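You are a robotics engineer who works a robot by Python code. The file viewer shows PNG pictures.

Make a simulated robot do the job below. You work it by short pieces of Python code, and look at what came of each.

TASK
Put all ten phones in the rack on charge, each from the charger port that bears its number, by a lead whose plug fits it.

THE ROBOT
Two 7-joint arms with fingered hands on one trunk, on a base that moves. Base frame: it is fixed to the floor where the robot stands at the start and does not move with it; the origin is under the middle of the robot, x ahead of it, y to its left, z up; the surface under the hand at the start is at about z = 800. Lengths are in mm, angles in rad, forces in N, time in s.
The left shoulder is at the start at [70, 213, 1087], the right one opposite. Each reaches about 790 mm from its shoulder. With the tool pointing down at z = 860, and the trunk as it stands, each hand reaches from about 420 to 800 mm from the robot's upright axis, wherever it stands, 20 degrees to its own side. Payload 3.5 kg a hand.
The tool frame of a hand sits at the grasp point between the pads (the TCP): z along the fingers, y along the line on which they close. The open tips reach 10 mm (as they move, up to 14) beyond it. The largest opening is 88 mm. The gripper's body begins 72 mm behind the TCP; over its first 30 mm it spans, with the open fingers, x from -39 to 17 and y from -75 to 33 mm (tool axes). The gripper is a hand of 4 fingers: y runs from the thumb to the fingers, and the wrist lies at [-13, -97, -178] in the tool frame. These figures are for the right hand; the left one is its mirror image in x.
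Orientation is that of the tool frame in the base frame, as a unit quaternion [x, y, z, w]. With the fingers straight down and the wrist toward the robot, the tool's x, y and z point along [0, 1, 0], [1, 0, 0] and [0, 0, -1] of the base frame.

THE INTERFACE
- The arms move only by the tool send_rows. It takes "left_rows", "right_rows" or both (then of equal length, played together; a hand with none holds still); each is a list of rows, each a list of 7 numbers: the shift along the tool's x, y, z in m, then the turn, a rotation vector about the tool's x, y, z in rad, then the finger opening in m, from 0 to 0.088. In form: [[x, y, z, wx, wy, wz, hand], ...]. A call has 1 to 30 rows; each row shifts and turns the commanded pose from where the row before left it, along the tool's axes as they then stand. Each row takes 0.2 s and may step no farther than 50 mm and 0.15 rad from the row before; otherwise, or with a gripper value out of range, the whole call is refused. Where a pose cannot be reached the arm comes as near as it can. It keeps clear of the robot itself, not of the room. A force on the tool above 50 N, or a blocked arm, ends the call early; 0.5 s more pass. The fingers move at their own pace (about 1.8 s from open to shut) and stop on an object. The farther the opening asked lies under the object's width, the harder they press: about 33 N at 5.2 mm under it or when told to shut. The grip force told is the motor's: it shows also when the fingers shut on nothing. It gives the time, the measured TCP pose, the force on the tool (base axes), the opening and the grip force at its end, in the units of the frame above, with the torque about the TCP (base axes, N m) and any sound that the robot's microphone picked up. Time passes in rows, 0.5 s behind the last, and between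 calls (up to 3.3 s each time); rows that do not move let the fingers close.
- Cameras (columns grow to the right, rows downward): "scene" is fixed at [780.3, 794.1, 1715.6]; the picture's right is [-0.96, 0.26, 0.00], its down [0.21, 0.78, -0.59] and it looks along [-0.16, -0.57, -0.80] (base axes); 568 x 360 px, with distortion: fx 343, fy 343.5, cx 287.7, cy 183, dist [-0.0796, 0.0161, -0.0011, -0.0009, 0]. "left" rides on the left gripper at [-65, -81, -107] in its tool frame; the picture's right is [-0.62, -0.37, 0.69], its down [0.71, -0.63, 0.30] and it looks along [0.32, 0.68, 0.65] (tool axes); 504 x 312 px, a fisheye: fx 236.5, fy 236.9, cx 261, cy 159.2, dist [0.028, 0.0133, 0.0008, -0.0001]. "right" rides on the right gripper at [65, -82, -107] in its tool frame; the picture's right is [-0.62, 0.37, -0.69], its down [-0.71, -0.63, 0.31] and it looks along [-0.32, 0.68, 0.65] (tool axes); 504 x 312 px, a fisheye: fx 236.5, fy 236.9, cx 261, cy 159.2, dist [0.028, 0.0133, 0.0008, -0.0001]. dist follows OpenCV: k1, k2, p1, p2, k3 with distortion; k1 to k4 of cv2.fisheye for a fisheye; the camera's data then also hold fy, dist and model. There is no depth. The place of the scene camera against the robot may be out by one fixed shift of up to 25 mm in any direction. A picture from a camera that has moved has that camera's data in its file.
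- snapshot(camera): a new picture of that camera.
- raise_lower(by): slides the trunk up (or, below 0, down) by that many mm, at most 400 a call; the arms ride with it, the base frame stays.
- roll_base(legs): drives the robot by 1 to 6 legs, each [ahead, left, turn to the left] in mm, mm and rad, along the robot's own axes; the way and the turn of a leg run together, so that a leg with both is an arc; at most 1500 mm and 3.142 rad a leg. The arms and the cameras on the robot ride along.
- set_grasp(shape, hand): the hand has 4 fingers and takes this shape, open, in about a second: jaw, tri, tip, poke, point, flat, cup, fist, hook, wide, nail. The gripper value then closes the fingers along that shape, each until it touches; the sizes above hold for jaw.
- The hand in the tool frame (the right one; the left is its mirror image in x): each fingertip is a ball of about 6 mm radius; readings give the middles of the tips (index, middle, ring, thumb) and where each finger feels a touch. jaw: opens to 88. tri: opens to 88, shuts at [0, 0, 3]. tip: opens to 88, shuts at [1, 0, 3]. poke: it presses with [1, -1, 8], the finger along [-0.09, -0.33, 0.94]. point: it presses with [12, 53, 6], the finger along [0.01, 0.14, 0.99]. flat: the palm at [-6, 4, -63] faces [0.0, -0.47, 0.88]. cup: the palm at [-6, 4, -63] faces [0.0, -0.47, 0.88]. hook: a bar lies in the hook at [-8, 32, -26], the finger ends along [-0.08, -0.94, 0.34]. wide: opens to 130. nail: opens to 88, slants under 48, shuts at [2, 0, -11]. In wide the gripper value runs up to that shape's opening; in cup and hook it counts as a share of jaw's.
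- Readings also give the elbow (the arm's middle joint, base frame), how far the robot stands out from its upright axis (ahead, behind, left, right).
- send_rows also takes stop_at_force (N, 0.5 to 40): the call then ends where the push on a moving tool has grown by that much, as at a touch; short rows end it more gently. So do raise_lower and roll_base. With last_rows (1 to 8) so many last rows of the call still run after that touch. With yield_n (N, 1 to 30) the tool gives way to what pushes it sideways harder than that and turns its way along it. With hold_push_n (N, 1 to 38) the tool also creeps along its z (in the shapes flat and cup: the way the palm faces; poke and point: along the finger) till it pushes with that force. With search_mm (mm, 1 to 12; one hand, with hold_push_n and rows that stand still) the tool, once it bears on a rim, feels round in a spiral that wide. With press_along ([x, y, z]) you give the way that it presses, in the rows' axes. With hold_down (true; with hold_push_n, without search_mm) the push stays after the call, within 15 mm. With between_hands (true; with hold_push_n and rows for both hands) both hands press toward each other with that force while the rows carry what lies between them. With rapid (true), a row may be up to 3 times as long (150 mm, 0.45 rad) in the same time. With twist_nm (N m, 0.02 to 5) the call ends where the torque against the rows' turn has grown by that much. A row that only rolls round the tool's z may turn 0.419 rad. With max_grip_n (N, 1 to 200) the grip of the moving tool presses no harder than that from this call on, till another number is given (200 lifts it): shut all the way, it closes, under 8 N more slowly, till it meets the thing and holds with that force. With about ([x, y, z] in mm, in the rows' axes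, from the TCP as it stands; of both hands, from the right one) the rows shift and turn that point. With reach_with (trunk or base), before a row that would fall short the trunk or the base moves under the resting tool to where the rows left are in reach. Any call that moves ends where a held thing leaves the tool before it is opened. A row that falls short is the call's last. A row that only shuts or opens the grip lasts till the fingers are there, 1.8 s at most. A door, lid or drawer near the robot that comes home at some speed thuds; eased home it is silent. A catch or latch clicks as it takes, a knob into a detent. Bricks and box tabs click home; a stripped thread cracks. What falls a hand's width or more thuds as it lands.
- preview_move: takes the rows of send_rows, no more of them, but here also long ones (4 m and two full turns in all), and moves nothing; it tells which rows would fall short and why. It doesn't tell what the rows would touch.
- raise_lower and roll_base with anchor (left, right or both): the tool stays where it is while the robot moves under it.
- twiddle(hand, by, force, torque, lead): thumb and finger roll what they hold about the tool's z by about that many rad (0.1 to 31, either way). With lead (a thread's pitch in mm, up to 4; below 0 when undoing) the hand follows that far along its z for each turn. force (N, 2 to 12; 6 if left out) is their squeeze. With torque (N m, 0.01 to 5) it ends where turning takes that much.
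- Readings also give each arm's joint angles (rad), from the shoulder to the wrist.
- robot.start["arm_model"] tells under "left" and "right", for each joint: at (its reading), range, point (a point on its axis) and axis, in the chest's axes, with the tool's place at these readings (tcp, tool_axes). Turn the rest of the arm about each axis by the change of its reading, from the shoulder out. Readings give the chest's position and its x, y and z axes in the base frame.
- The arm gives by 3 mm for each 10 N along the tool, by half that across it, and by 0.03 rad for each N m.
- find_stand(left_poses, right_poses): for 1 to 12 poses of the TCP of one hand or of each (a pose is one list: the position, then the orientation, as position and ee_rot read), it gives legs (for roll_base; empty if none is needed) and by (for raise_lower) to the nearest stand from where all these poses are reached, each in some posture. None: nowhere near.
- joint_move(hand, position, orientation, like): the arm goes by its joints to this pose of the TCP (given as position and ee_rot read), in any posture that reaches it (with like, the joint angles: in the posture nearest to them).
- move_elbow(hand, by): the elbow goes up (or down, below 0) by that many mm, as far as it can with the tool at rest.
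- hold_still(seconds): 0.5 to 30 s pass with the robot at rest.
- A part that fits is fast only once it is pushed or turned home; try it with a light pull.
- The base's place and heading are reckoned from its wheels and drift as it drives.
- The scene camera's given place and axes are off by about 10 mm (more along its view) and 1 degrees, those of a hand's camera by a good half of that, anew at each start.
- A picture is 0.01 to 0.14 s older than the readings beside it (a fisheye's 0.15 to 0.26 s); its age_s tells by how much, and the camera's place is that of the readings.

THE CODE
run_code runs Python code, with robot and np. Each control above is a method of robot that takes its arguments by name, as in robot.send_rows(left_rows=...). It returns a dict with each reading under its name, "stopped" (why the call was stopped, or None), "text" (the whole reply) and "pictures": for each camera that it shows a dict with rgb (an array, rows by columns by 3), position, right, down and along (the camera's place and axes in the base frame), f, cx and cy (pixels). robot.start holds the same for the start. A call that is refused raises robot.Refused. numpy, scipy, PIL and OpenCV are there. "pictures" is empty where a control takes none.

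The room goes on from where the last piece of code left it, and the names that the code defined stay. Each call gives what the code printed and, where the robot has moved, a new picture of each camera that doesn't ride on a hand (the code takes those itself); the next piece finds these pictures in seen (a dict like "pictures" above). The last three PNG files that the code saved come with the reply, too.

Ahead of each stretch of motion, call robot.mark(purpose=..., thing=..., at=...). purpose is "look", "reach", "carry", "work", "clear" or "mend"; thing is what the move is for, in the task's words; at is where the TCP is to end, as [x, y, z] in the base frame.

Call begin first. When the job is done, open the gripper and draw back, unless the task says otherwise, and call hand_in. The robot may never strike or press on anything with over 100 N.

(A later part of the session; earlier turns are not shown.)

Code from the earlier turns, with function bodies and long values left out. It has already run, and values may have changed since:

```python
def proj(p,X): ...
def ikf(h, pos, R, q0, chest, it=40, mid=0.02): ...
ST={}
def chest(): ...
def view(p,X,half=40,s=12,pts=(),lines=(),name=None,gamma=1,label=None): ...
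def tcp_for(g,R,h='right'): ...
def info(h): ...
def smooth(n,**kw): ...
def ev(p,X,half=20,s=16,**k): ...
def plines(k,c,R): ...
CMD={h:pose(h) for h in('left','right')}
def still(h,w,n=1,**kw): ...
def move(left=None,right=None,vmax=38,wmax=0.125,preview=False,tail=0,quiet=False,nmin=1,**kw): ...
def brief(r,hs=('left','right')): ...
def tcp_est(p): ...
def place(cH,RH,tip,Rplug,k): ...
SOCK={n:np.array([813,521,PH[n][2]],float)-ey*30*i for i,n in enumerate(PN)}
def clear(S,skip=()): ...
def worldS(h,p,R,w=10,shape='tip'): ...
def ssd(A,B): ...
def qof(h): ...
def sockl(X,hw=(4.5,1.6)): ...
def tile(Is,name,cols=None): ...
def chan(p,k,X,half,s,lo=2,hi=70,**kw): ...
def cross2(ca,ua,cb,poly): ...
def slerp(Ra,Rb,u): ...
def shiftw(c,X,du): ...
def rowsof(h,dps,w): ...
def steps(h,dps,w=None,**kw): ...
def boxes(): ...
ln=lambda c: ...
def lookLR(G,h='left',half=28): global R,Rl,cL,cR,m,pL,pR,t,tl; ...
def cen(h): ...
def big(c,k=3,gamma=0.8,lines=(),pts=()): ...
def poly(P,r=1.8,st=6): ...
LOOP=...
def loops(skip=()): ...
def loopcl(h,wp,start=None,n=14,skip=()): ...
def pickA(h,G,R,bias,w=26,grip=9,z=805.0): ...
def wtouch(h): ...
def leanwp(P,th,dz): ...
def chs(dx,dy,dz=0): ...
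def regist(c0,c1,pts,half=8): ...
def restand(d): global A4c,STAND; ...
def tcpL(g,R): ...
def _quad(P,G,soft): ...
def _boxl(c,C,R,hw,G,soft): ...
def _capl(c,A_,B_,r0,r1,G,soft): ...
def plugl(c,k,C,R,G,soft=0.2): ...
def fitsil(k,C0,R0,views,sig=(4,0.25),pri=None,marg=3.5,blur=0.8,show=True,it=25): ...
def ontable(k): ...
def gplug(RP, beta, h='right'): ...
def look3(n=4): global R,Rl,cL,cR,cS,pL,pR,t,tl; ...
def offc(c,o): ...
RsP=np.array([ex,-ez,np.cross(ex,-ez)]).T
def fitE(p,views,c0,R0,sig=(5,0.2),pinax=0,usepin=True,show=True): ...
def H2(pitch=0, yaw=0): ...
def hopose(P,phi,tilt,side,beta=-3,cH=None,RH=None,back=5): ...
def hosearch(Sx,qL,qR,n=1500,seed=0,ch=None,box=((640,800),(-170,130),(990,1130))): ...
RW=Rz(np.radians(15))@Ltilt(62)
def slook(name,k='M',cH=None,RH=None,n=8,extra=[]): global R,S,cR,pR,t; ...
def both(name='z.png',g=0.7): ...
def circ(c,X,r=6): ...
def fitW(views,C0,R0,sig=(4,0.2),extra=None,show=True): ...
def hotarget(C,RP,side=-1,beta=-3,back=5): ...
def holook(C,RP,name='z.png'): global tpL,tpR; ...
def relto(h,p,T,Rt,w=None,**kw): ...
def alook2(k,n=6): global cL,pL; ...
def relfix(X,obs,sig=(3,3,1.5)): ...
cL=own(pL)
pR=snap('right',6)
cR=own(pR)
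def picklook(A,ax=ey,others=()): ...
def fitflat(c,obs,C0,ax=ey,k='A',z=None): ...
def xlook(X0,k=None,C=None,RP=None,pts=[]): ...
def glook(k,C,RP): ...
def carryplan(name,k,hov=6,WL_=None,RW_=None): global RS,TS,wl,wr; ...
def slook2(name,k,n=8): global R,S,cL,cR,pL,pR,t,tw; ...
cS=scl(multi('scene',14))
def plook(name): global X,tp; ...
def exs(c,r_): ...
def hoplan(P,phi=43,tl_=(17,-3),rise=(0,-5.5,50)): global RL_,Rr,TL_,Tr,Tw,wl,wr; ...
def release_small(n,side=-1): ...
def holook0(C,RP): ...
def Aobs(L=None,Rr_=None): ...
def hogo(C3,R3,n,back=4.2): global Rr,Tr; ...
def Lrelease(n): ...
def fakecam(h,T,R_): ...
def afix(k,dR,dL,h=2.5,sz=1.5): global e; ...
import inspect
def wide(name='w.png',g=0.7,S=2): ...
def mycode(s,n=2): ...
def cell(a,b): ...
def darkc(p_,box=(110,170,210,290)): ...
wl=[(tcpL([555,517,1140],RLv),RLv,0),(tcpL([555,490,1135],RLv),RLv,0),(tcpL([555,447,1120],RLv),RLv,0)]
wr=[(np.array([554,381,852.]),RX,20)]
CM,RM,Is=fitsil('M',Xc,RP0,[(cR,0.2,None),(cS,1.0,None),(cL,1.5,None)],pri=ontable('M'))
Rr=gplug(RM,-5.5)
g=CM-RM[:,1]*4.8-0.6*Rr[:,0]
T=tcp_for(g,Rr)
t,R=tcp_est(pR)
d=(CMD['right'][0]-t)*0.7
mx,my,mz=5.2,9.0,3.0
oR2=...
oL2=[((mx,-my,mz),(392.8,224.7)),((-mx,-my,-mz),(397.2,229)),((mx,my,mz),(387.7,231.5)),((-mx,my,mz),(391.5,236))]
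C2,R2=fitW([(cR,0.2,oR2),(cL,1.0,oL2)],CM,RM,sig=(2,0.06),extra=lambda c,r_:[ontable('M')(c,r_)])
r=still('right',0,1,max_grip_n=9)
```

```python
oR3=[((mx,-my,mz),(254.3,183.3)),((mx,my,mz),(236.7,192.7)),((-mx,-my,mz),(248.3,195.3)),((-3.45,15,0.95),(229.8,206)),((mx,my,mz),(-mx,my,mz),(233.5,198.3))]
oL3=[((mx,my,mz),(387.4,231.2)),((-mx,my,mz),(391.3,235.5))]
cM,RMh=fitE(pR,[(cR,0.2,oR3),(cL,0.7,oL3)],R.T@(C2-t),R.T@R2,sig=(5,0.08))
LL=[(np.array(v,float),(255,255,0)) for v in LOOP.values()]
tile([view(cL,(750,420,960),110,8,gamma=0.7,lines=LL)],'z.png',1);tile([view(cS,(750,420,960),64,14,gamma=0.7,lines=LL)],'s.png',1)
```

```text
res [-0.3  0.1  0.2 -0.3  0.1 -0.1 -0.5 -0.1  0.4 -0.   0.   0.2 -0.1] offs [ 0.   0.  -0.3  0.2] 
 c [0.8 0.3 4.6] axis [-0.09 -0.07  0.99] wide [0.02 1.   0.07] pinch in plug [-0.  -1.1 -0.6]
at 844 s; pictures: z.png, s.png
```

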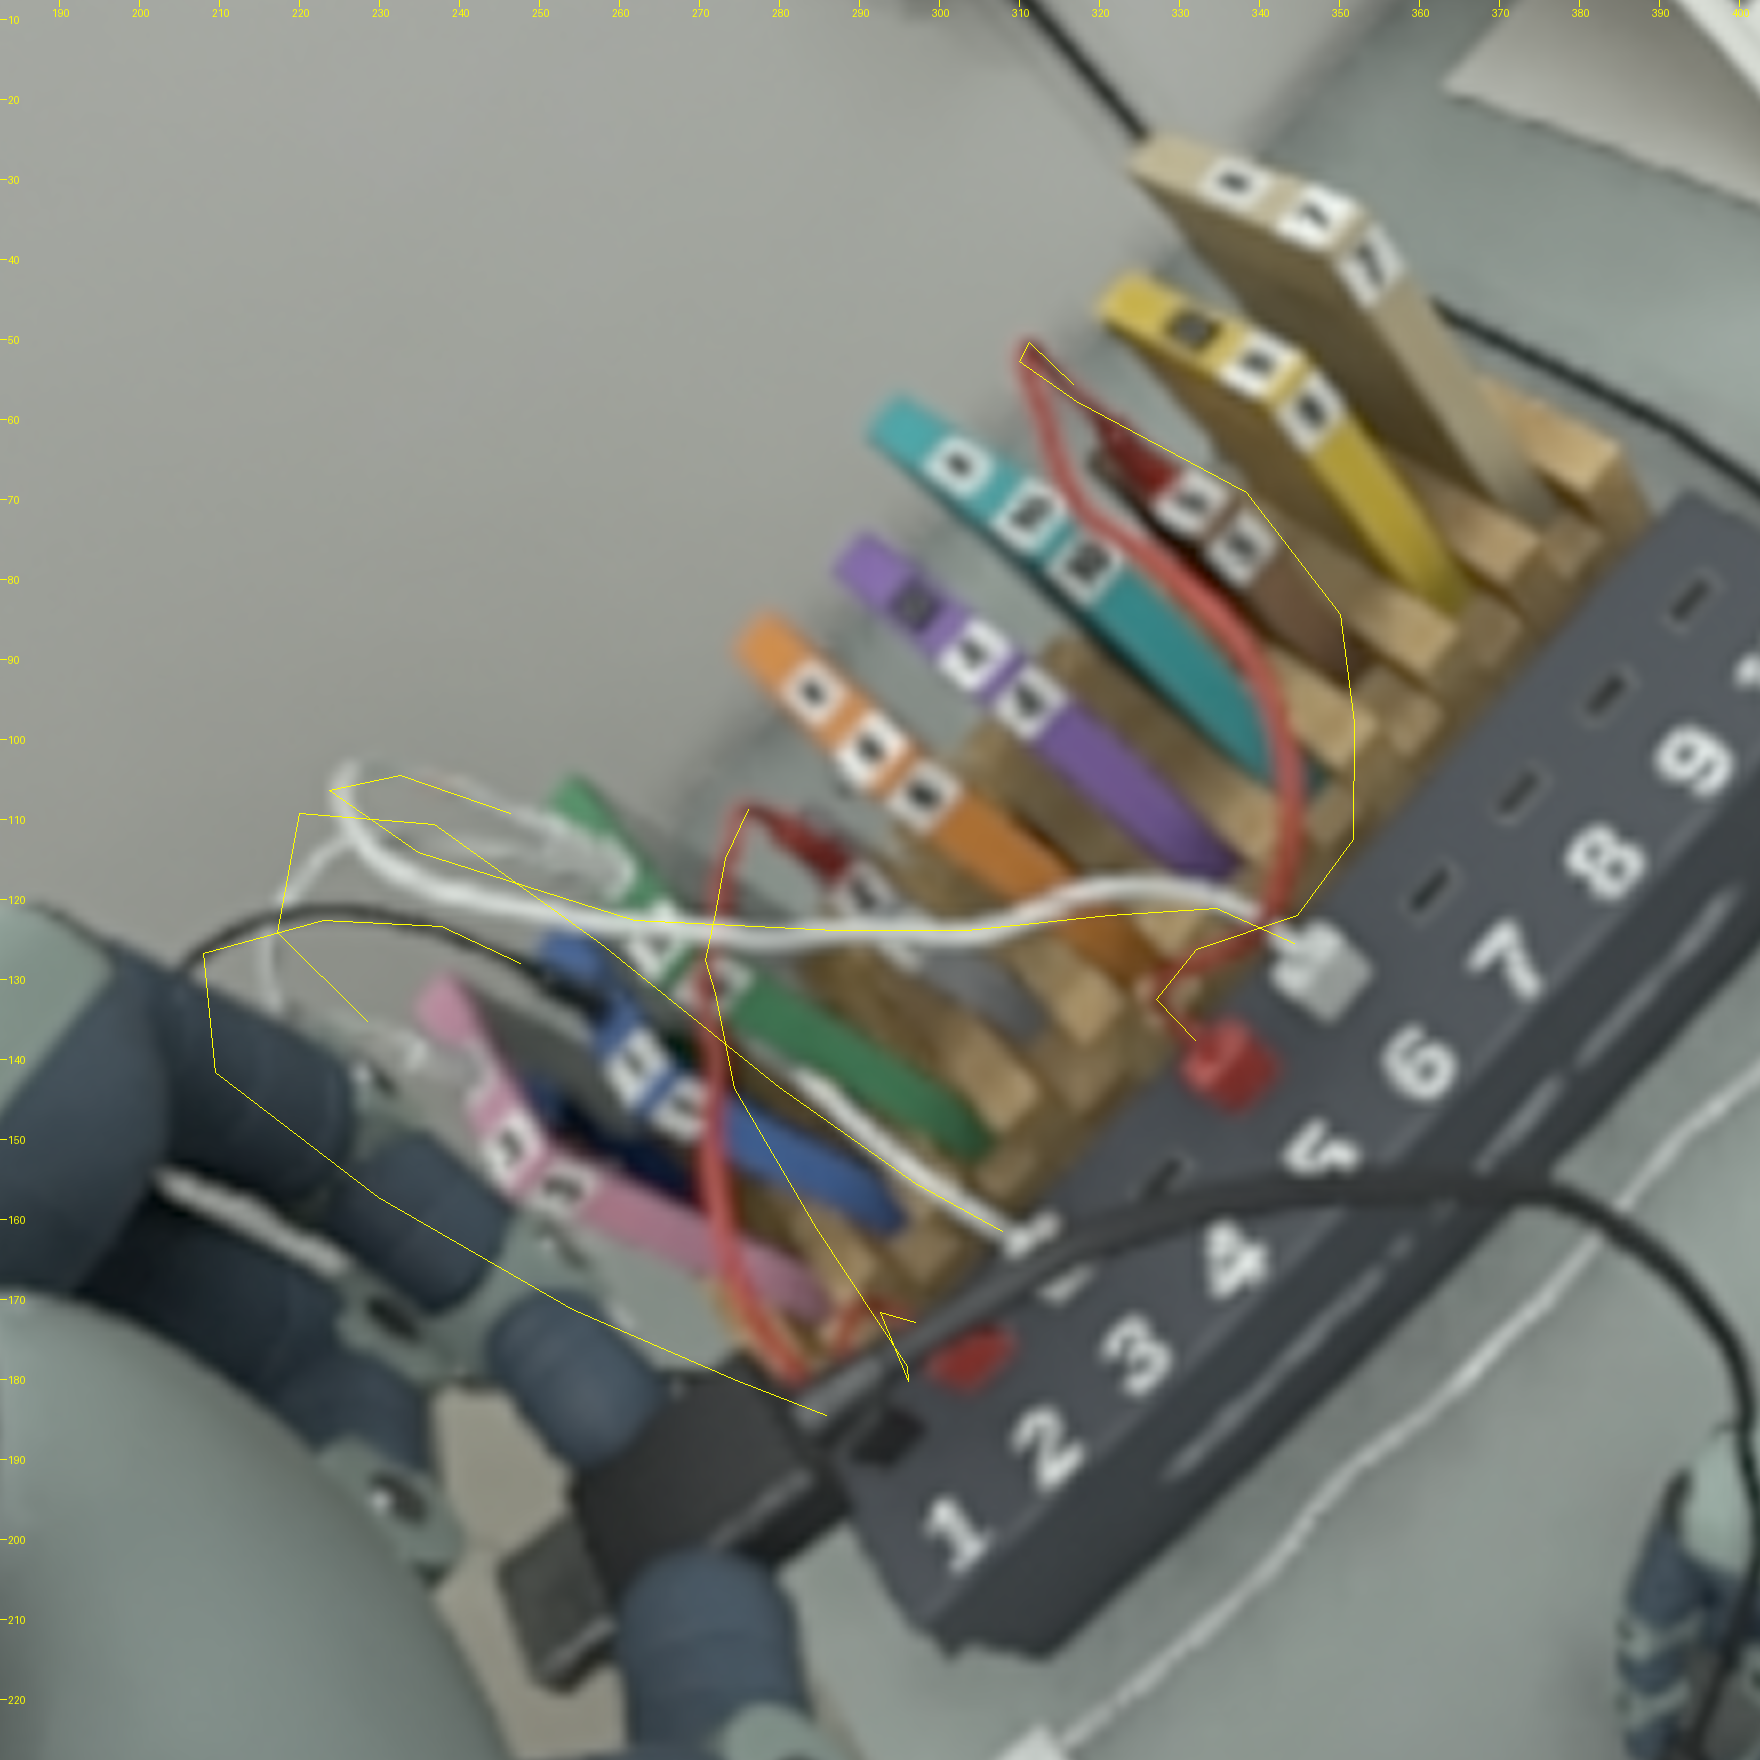

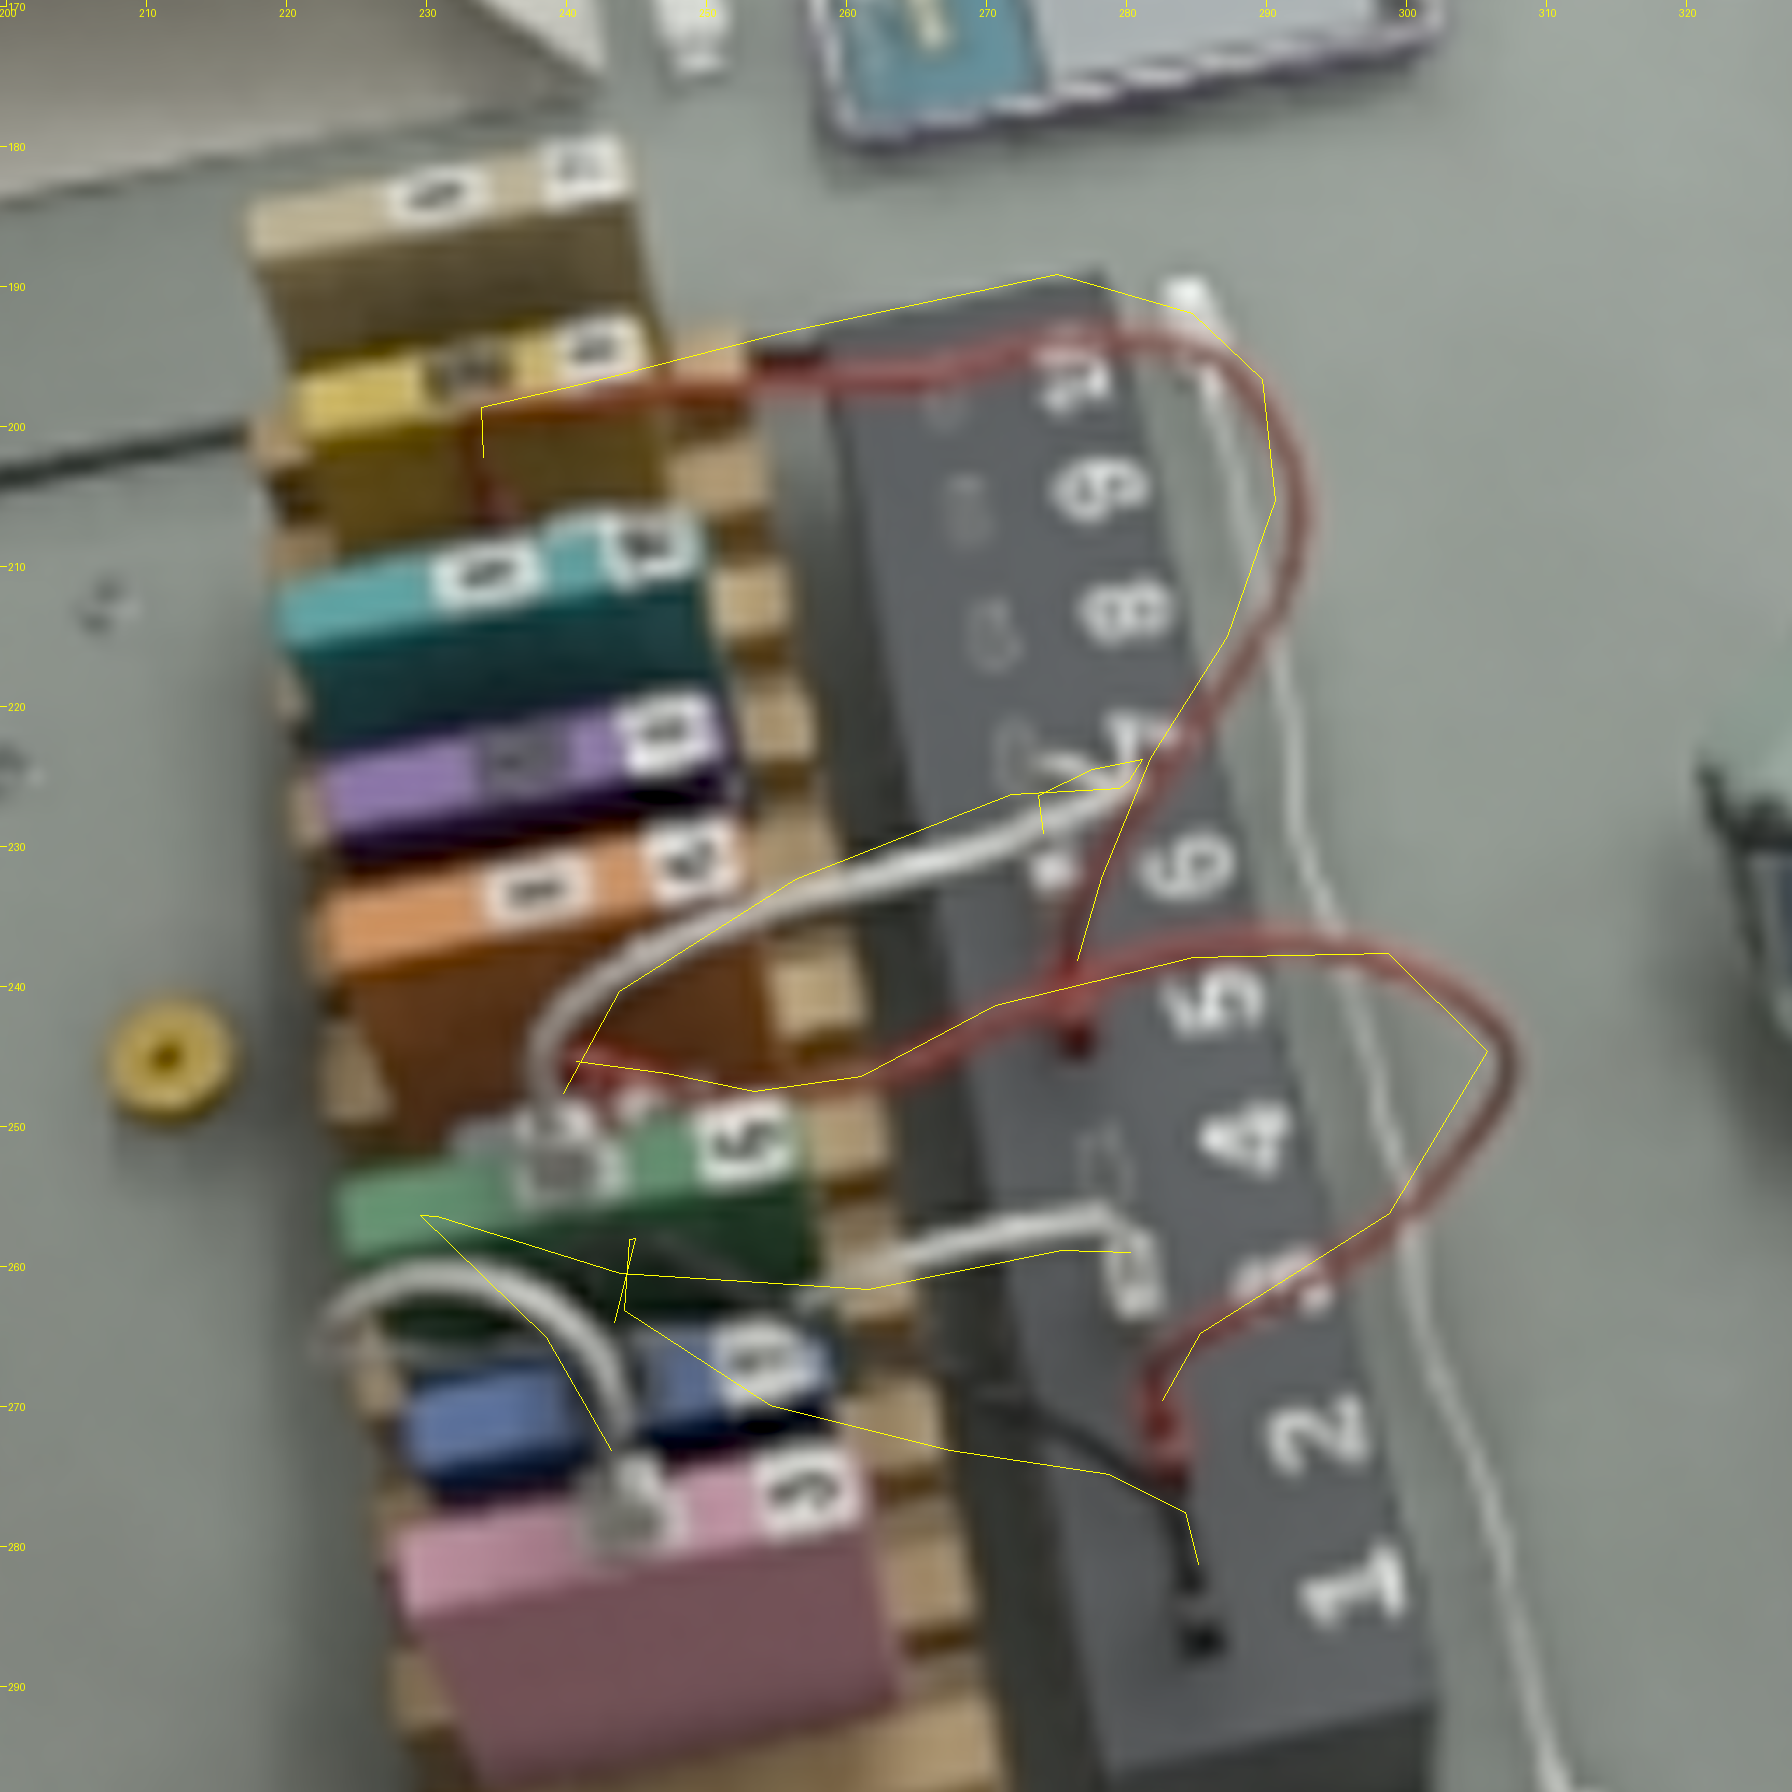

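```python
s5=[(276,241),(277,235),(281,226),(287,219),(291,212),(292.5,206),(291,199),(287,195),(278,193.5),(265,196.5),(252,197),(242,198.5),(233,200)]
P5=[]
for u in [(327,131),(340,124),(344,107),(340,92),(330,80),(318,71),(311,54)]:
    d,X=cross2(cL,u,cS,s5);print('5',u,round(d,1),X.round());P5.append(tuple(X.round()))
s6=[(275,229),(275,224),(280,225),(276,227.5),(265,231),(253,234.5),(243,238),(239,243),(238.5,249)]
for u in [(338,120),(325,118),(305,124),(278,125),(250,122),(232,117),(225,108)]:
    d,X=cross2(cL,u,cS,s6);print('6',u,round(d,1),X.round())
s2=[(283,273),(283,266),(290,262),(299,258),(305,251),(307.5,245),(303,239.5),(291,236.5),(277,239),(262,246.5),(250,247),(241,245)]
for u in [(282,179),(274,168),(271,150),(271,130),(273,115)]:
    d,X=cross2(cL,u,cS,s2);print('2',u,round(d,1),X.round())
```

```text
5 (327, 131) 0.0 [710. 400. 923.]
5 (340, 124) 0.0 [678. 379. 950.]
5 (344, 107) 0.0 [666. 360. 982.]
5 (340, 92) 0.0 [674. 349. 997.]
5 (330, 80) 0.0 [ 693.  345. 1006.]
5 (318, 71) 0.0 [ 726.  342. 1003.]
5 (311, 54) 0.0 [793. 319. 981.]
6 (338, 120) 0.0 [716. 375. 913.]
6 (325, 118) 0.0 [742. 387. 910.]
6 (305, 124) 0.0 [709. 412. 972.]
6 (278, 125) 0.6 [ 712.  434. 1010.]
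6 (250, 122) 0.1 [ 716.  452. 1046.]
6 (232, 117) 0.0 [ 729.  462. 1065.]
6 (225, 108) 0.0 [ 770.  466. 1059.]
2 (282, 179) 0.0 [691. 499. 950.]
2 (274, 168) 0.1 [ 670.  478. 1003.]
2 (271, 150) 0.1 [ 693.  466. 1006.]
2 (271, 130) 0.0 [755. 457. 976.]
2 (273, 115) 0.0 [797. 442. 958.]
at 844 s; pictures: none, as the robot has not moved
```

```python
LOOP[5]=[(719,404,889),(711,401,920),(695,389,937),(678,379,950),(666,360,982),(674,349,997),(693,345,1006),(726,342,1003),(760,331,994),(793,319,981),(807,311,968),(808,310,950)]
LOOP[6]=[(719,374,885),(717,377,913),(712,395,945),(709,412,972),(712,434,1010),(716,452,1046),(729,462,1065),(770,466,1060),(800,463,1035),(813,461,1000)]
LOOP[2]=[(812,431,950),(797,442,958),(755,457,976),(720,462,995),(693,466,1006),(670,478,1000),(662,485,975),(688,497,945),(716,493,915),(724,493,890)]
def vischeck(c,X,extra=None):
    # distance (mm) of the sight line to loops and to the other hand
    a=np.array(c['position']);u=(X-a);Ln=np.linalg.norm(u);u/=Ln;out=[]
    for S_ in [loops()]+([extra] if extra is not None else []):
        d=S_[:,:3]-a;s=d@u;k=(s>0)&(s<Ln-14);out.append(round(float((np.linalg.norm(d-np.outer(s,u),axis=1)-S_[:,3])[k].min()),1))
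    return out,round(Ln),proj(c,X).round()
S=SOCK['purple'];TS,RS=place(cM,RMh,S+[0,0,6],RsP,'M');SR=worldS('right',TS,RS,6);print(TS,RS[:,2],ssd(SR,loops()),clear(SR,('table',)))
for W in [(690,521,1035),(690,521,1060),(680,505,1060),(670,490,1060),(665,470,1065),(660,455,1060),(700,540,1060),(650,440,1060)]:
    W=np.array(W,float);SL=worldS('left',W,RW,12,'nail');q,e_,m_=ikf('left',W,RW,qof('left'),chest())
    print(W,vischeck(fakecam('left',W,RW),S+[0,0,3],SR),'loops',round(ssd(SL,loops())),'R',round(ssd(SL,SR)),'ik',round(e_,1),round(m_,2))
```

```text
[809.74 369.64 978.42] [ 0.07  0.09 -0.99] 19.862721658697875 (np.float64(15.8), 'purple')
[ 690.  521. 1035.] ([6.0, 7.9], 352, array([340., 177.])) loops 44 R 81 ik 0.0 0.56
[ 690.  521. 1060.] ([2.1, 7.1], 366, array([333., 189.])) loops 57 R 70 ik 0.0 0.55
[ 680.  505. 1060.] ([2.4, 6.6], 364, array([322., 184.])) loops 48 R 58 ik 0.0 0.53
[ 670.  490. 1060.] ([8.4, 6.2], 363, array([311., 179.])) loops 44 R 50 ik 0.0 0.5
[ 665.  470. 1065.] ([16.8, 5.4], 360, array([298., 178.])) loops 38 R 37 ik 0.0 0.5
[ 660.  455. 1060.] ([21.4, 5.2], 355, array([289., 173.])) loops 37 R 32 ik 0.0 0.51
[ 700.  540. 1060.] ([8.2, 7.7], 371, array([346., 194.])) loops 70 R 87 ik 0.0 0.58
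[ 650.  440. 1060.] ([26.8, 4.8], 357, array([278., 168.])) loops 44 R 32 ik 0.0 0.49
at 844 s; pictures: none, as the robot has not moved
```

```python
carryplan('purple','M',WL_=np.array([697,540,1055.]))
tx=move(left=wl,right=wr,preview=True,nmin=20)
```

```text
mutual 72 at 13; dist [295. 248. 205. 167. 133. 133. 148. 177. 202. 211. 218.]
  left clear 111.7 ('pink', 1.0) ikerr 0.0 margin 0.31 [1.88 0.77 1.13 1.94 0.19 0.4  0.01]
  right clear 18.4 ('teal', 1.0) ikerr 0.0 margin 0.23 [ 2.11  0.14  0.48  1.23  0.42 -0.14 -0.18]
loops R [120, 99, 80, 62, 53, 64, 57, 59, 57, 56, 51, 50, 40, 20] L [147, 142, 138, 136, 134, 125, 117, 109, 103, 98, 93, 84, 76, 73]
[809.74 369.64 978.42]
20 every row is in reach
left fingertips at the last pose, as now bent (base frame): [[706.0, 551.0, 1060.0], [685.0, 585.0, 1071.0], [681.0, 597.0, 1061.0], [682.0, 547.0, 1061.0]]
right fingertips at the last pose, as now bent (base frame): [[818.0, 371.0, 975.0], [802.0, 359.0, 1026.0], [800.0, 344.0, 1030.0], [800.0, 371.0, 976.0]]
at 844 s; pictures: scene
```

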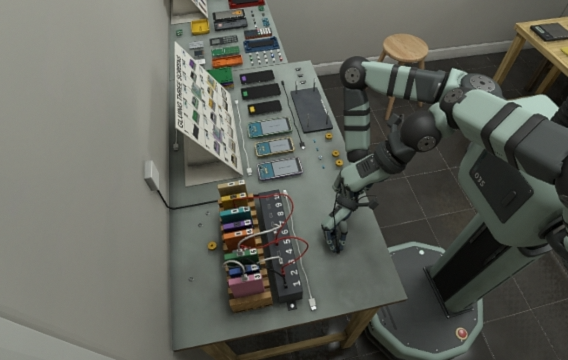

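```python
robot.mark(purpose='carry',thing='small plug of the black lead to phone 4',at=TS.round().tolist())
r=smooth(22,left=wl,right=wr,tail=1);info('right');print(r.get('heard'))
slook2('purple','M');wide()
```

```text
t 849.5 stopped=None
 left p=[696.4, 539.7, 1055.0] F=[0.5, 0.1, -0.7] w=12.4 g=6.8 q=[1.9  0.76 1.11 1.95 0.2  0.42 0.03]
   touch [[-1.4, 7.0, -9.4], None, None, [-2.4, -8.4, -11.4]]
 right p=[807.9, 370.4, 978.0] F=[0.1, -0.5, 0.1] w=6.2 g=8.8 q=[ 2.12  0.16  0.48  1.26  0.42 -0.12 -0.18]
   touch [[0.5, 4.9, 2.5], None, None, [-0.2, -5.1, 3.1]]
  err left [-0.6 -0.3  0. ] [0.1 0.2 0.1]
  err right [-1.8  0.8 -0.4] [ 0.1 -0.2 -0.2]
  tips [[1.7, 9.7, 2.5], [-0.4, -9.2, 2.7]] mid [808.4 371.3 975.5] touch [[0.5, 4.9, 2.5], None, None, [-0.2, -5.1, 3.1]]
None
tip-sock [-1.1  0.3  5.7] rot [ 0.  -0.2 -0.2] sock px R [228.3 204.3] L [346.4 190.9]
at 849 s; pictures: scene, z.png, w.png
```

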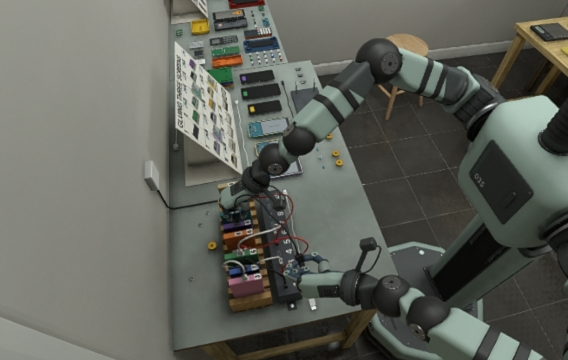

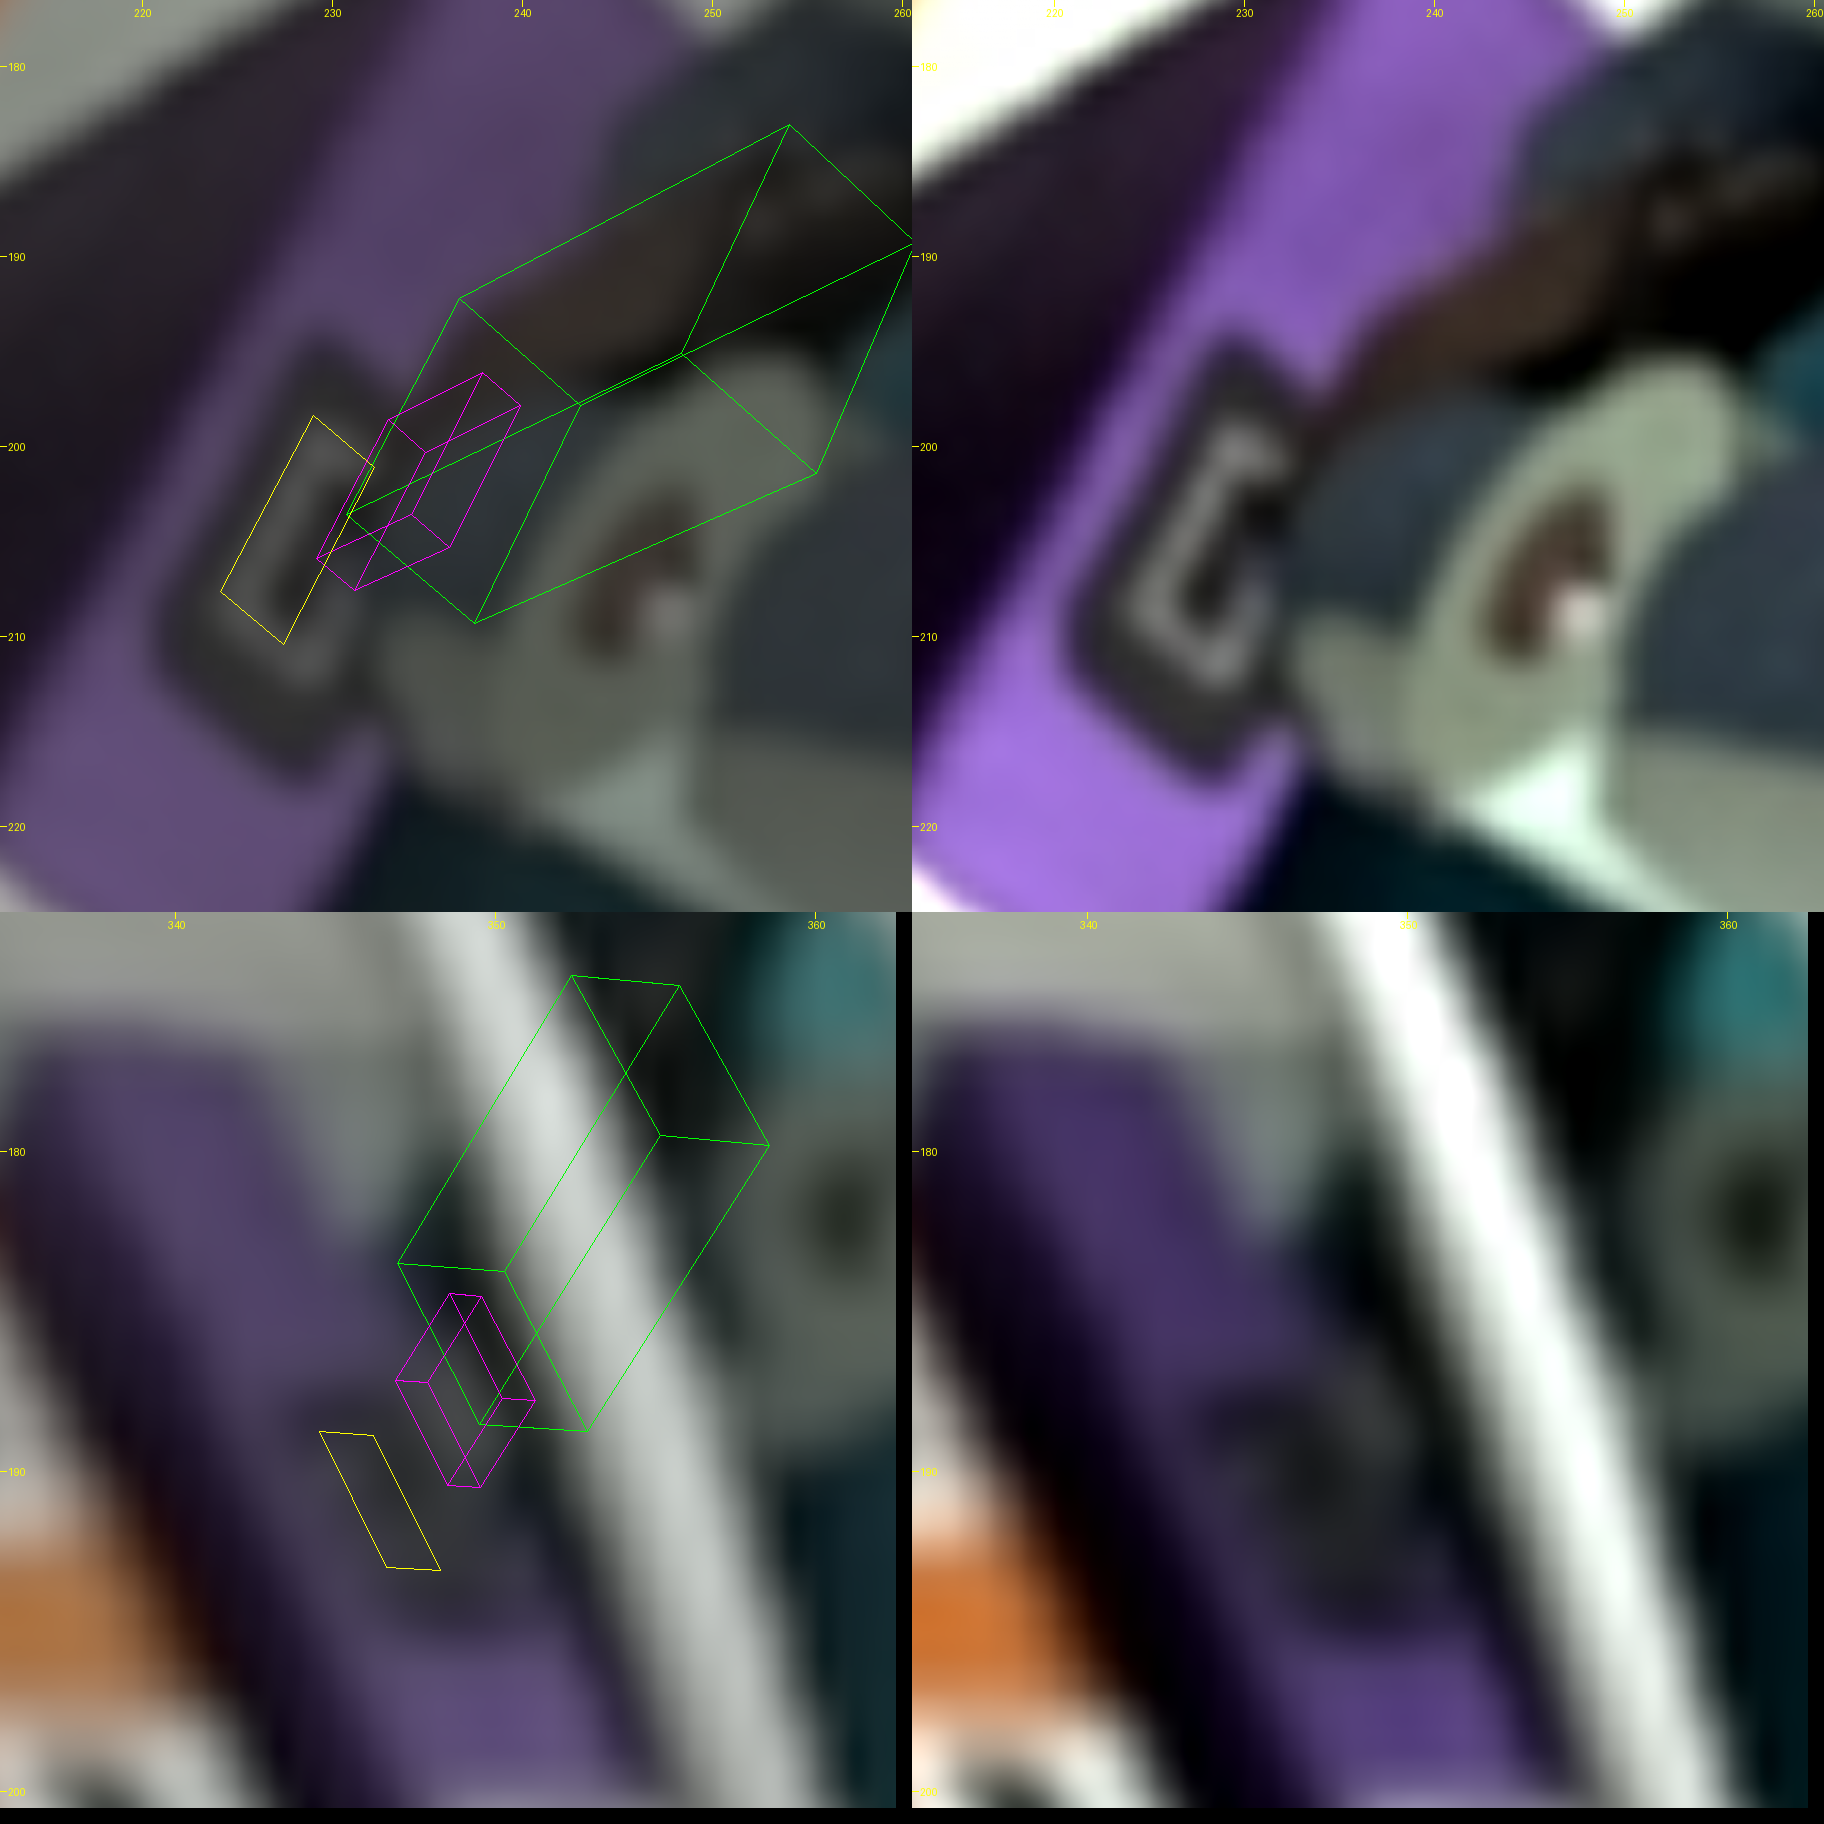

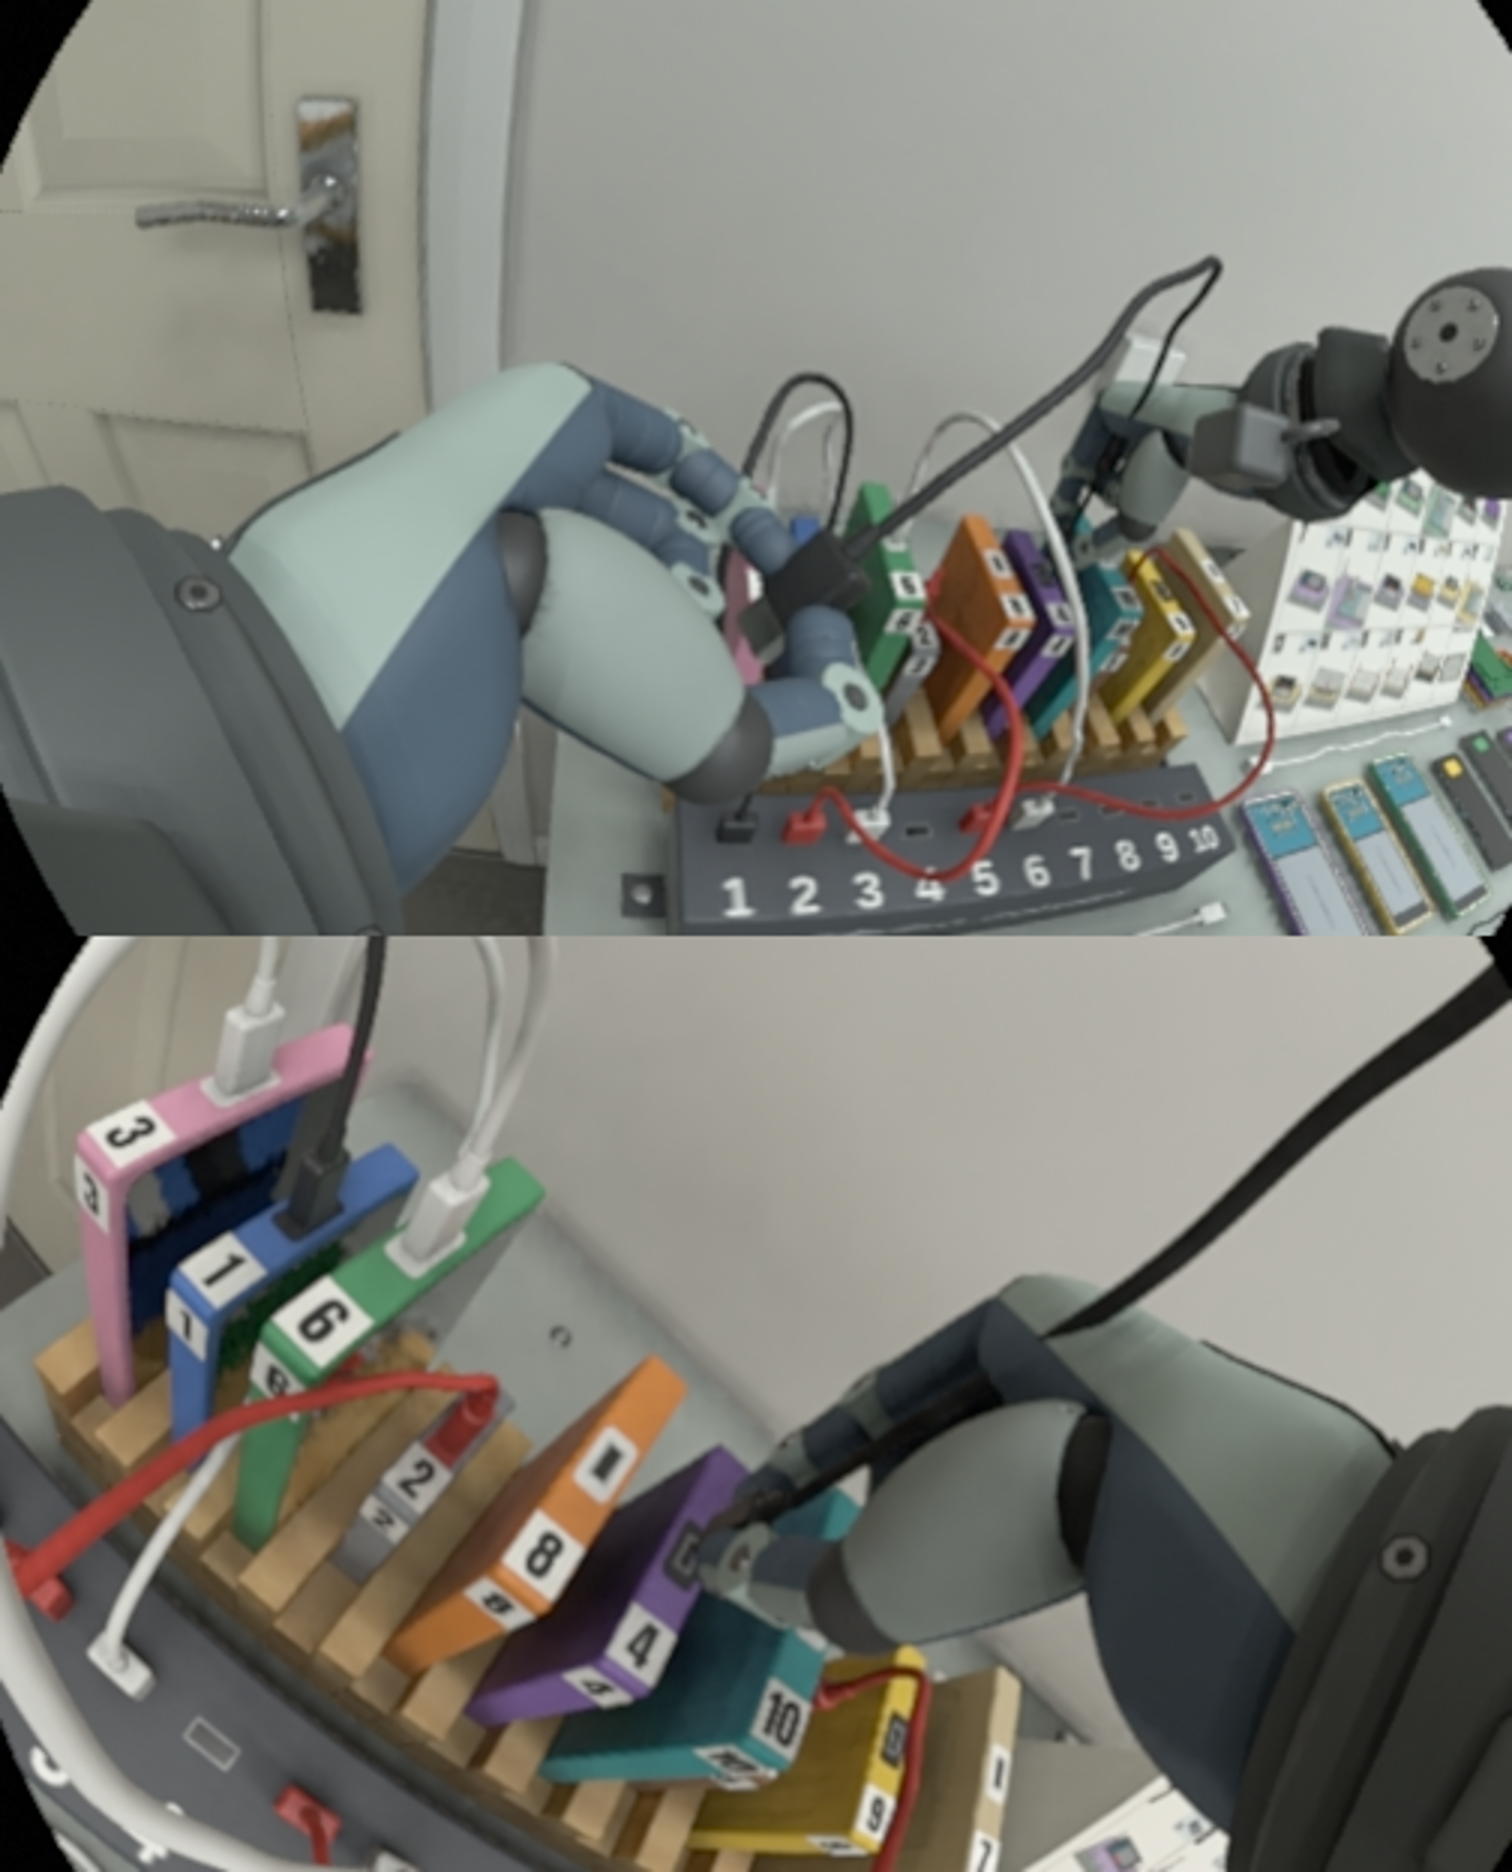

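```python
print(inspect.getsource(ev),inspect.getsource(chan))
slook2('purple','M',16)
ls=plines('M',t+R@cM,R@RMh)+[sockl(S)]
tile([chan(cR,(.3,.6,.1),(238,200),22,21,lo=1,hi=92),chan(cR,(.3,.6,.1),(238,200),22,21,lo=1,hi=92,lines=ls) if 'lines' in inspect.signature(chan).parameters else ev(cR,(238,200),22,21,lines=ls),chan(cL,(.3,.6,.1),(347,188),10,46,lo=1,hi=70),chan(cL,(0,-1,1),(347,188),10,46,lo=1,hi=95)],'z.png',2)
```

```text
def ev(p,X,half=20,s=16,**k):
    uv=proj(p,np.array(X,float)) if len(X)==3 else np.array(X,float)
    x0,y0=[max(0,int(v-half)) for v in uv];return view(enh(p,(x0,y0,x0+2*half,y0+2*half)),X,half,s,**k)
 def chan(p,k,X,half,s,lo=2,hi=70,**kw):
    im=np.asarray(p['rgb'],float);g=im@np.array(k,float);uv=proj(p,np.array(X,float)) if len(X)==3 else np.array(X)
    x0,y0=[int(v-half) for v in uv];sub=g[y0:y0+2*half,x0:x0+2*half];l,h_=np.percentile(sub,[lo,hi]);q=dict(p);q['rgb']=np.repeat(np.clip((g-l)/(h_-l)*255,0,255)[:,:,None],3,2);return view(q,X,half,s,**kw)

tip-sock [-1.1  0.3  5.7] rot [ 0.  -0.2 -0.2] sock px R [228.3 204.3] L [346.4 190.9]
at 849 s; pictures: z.png
```

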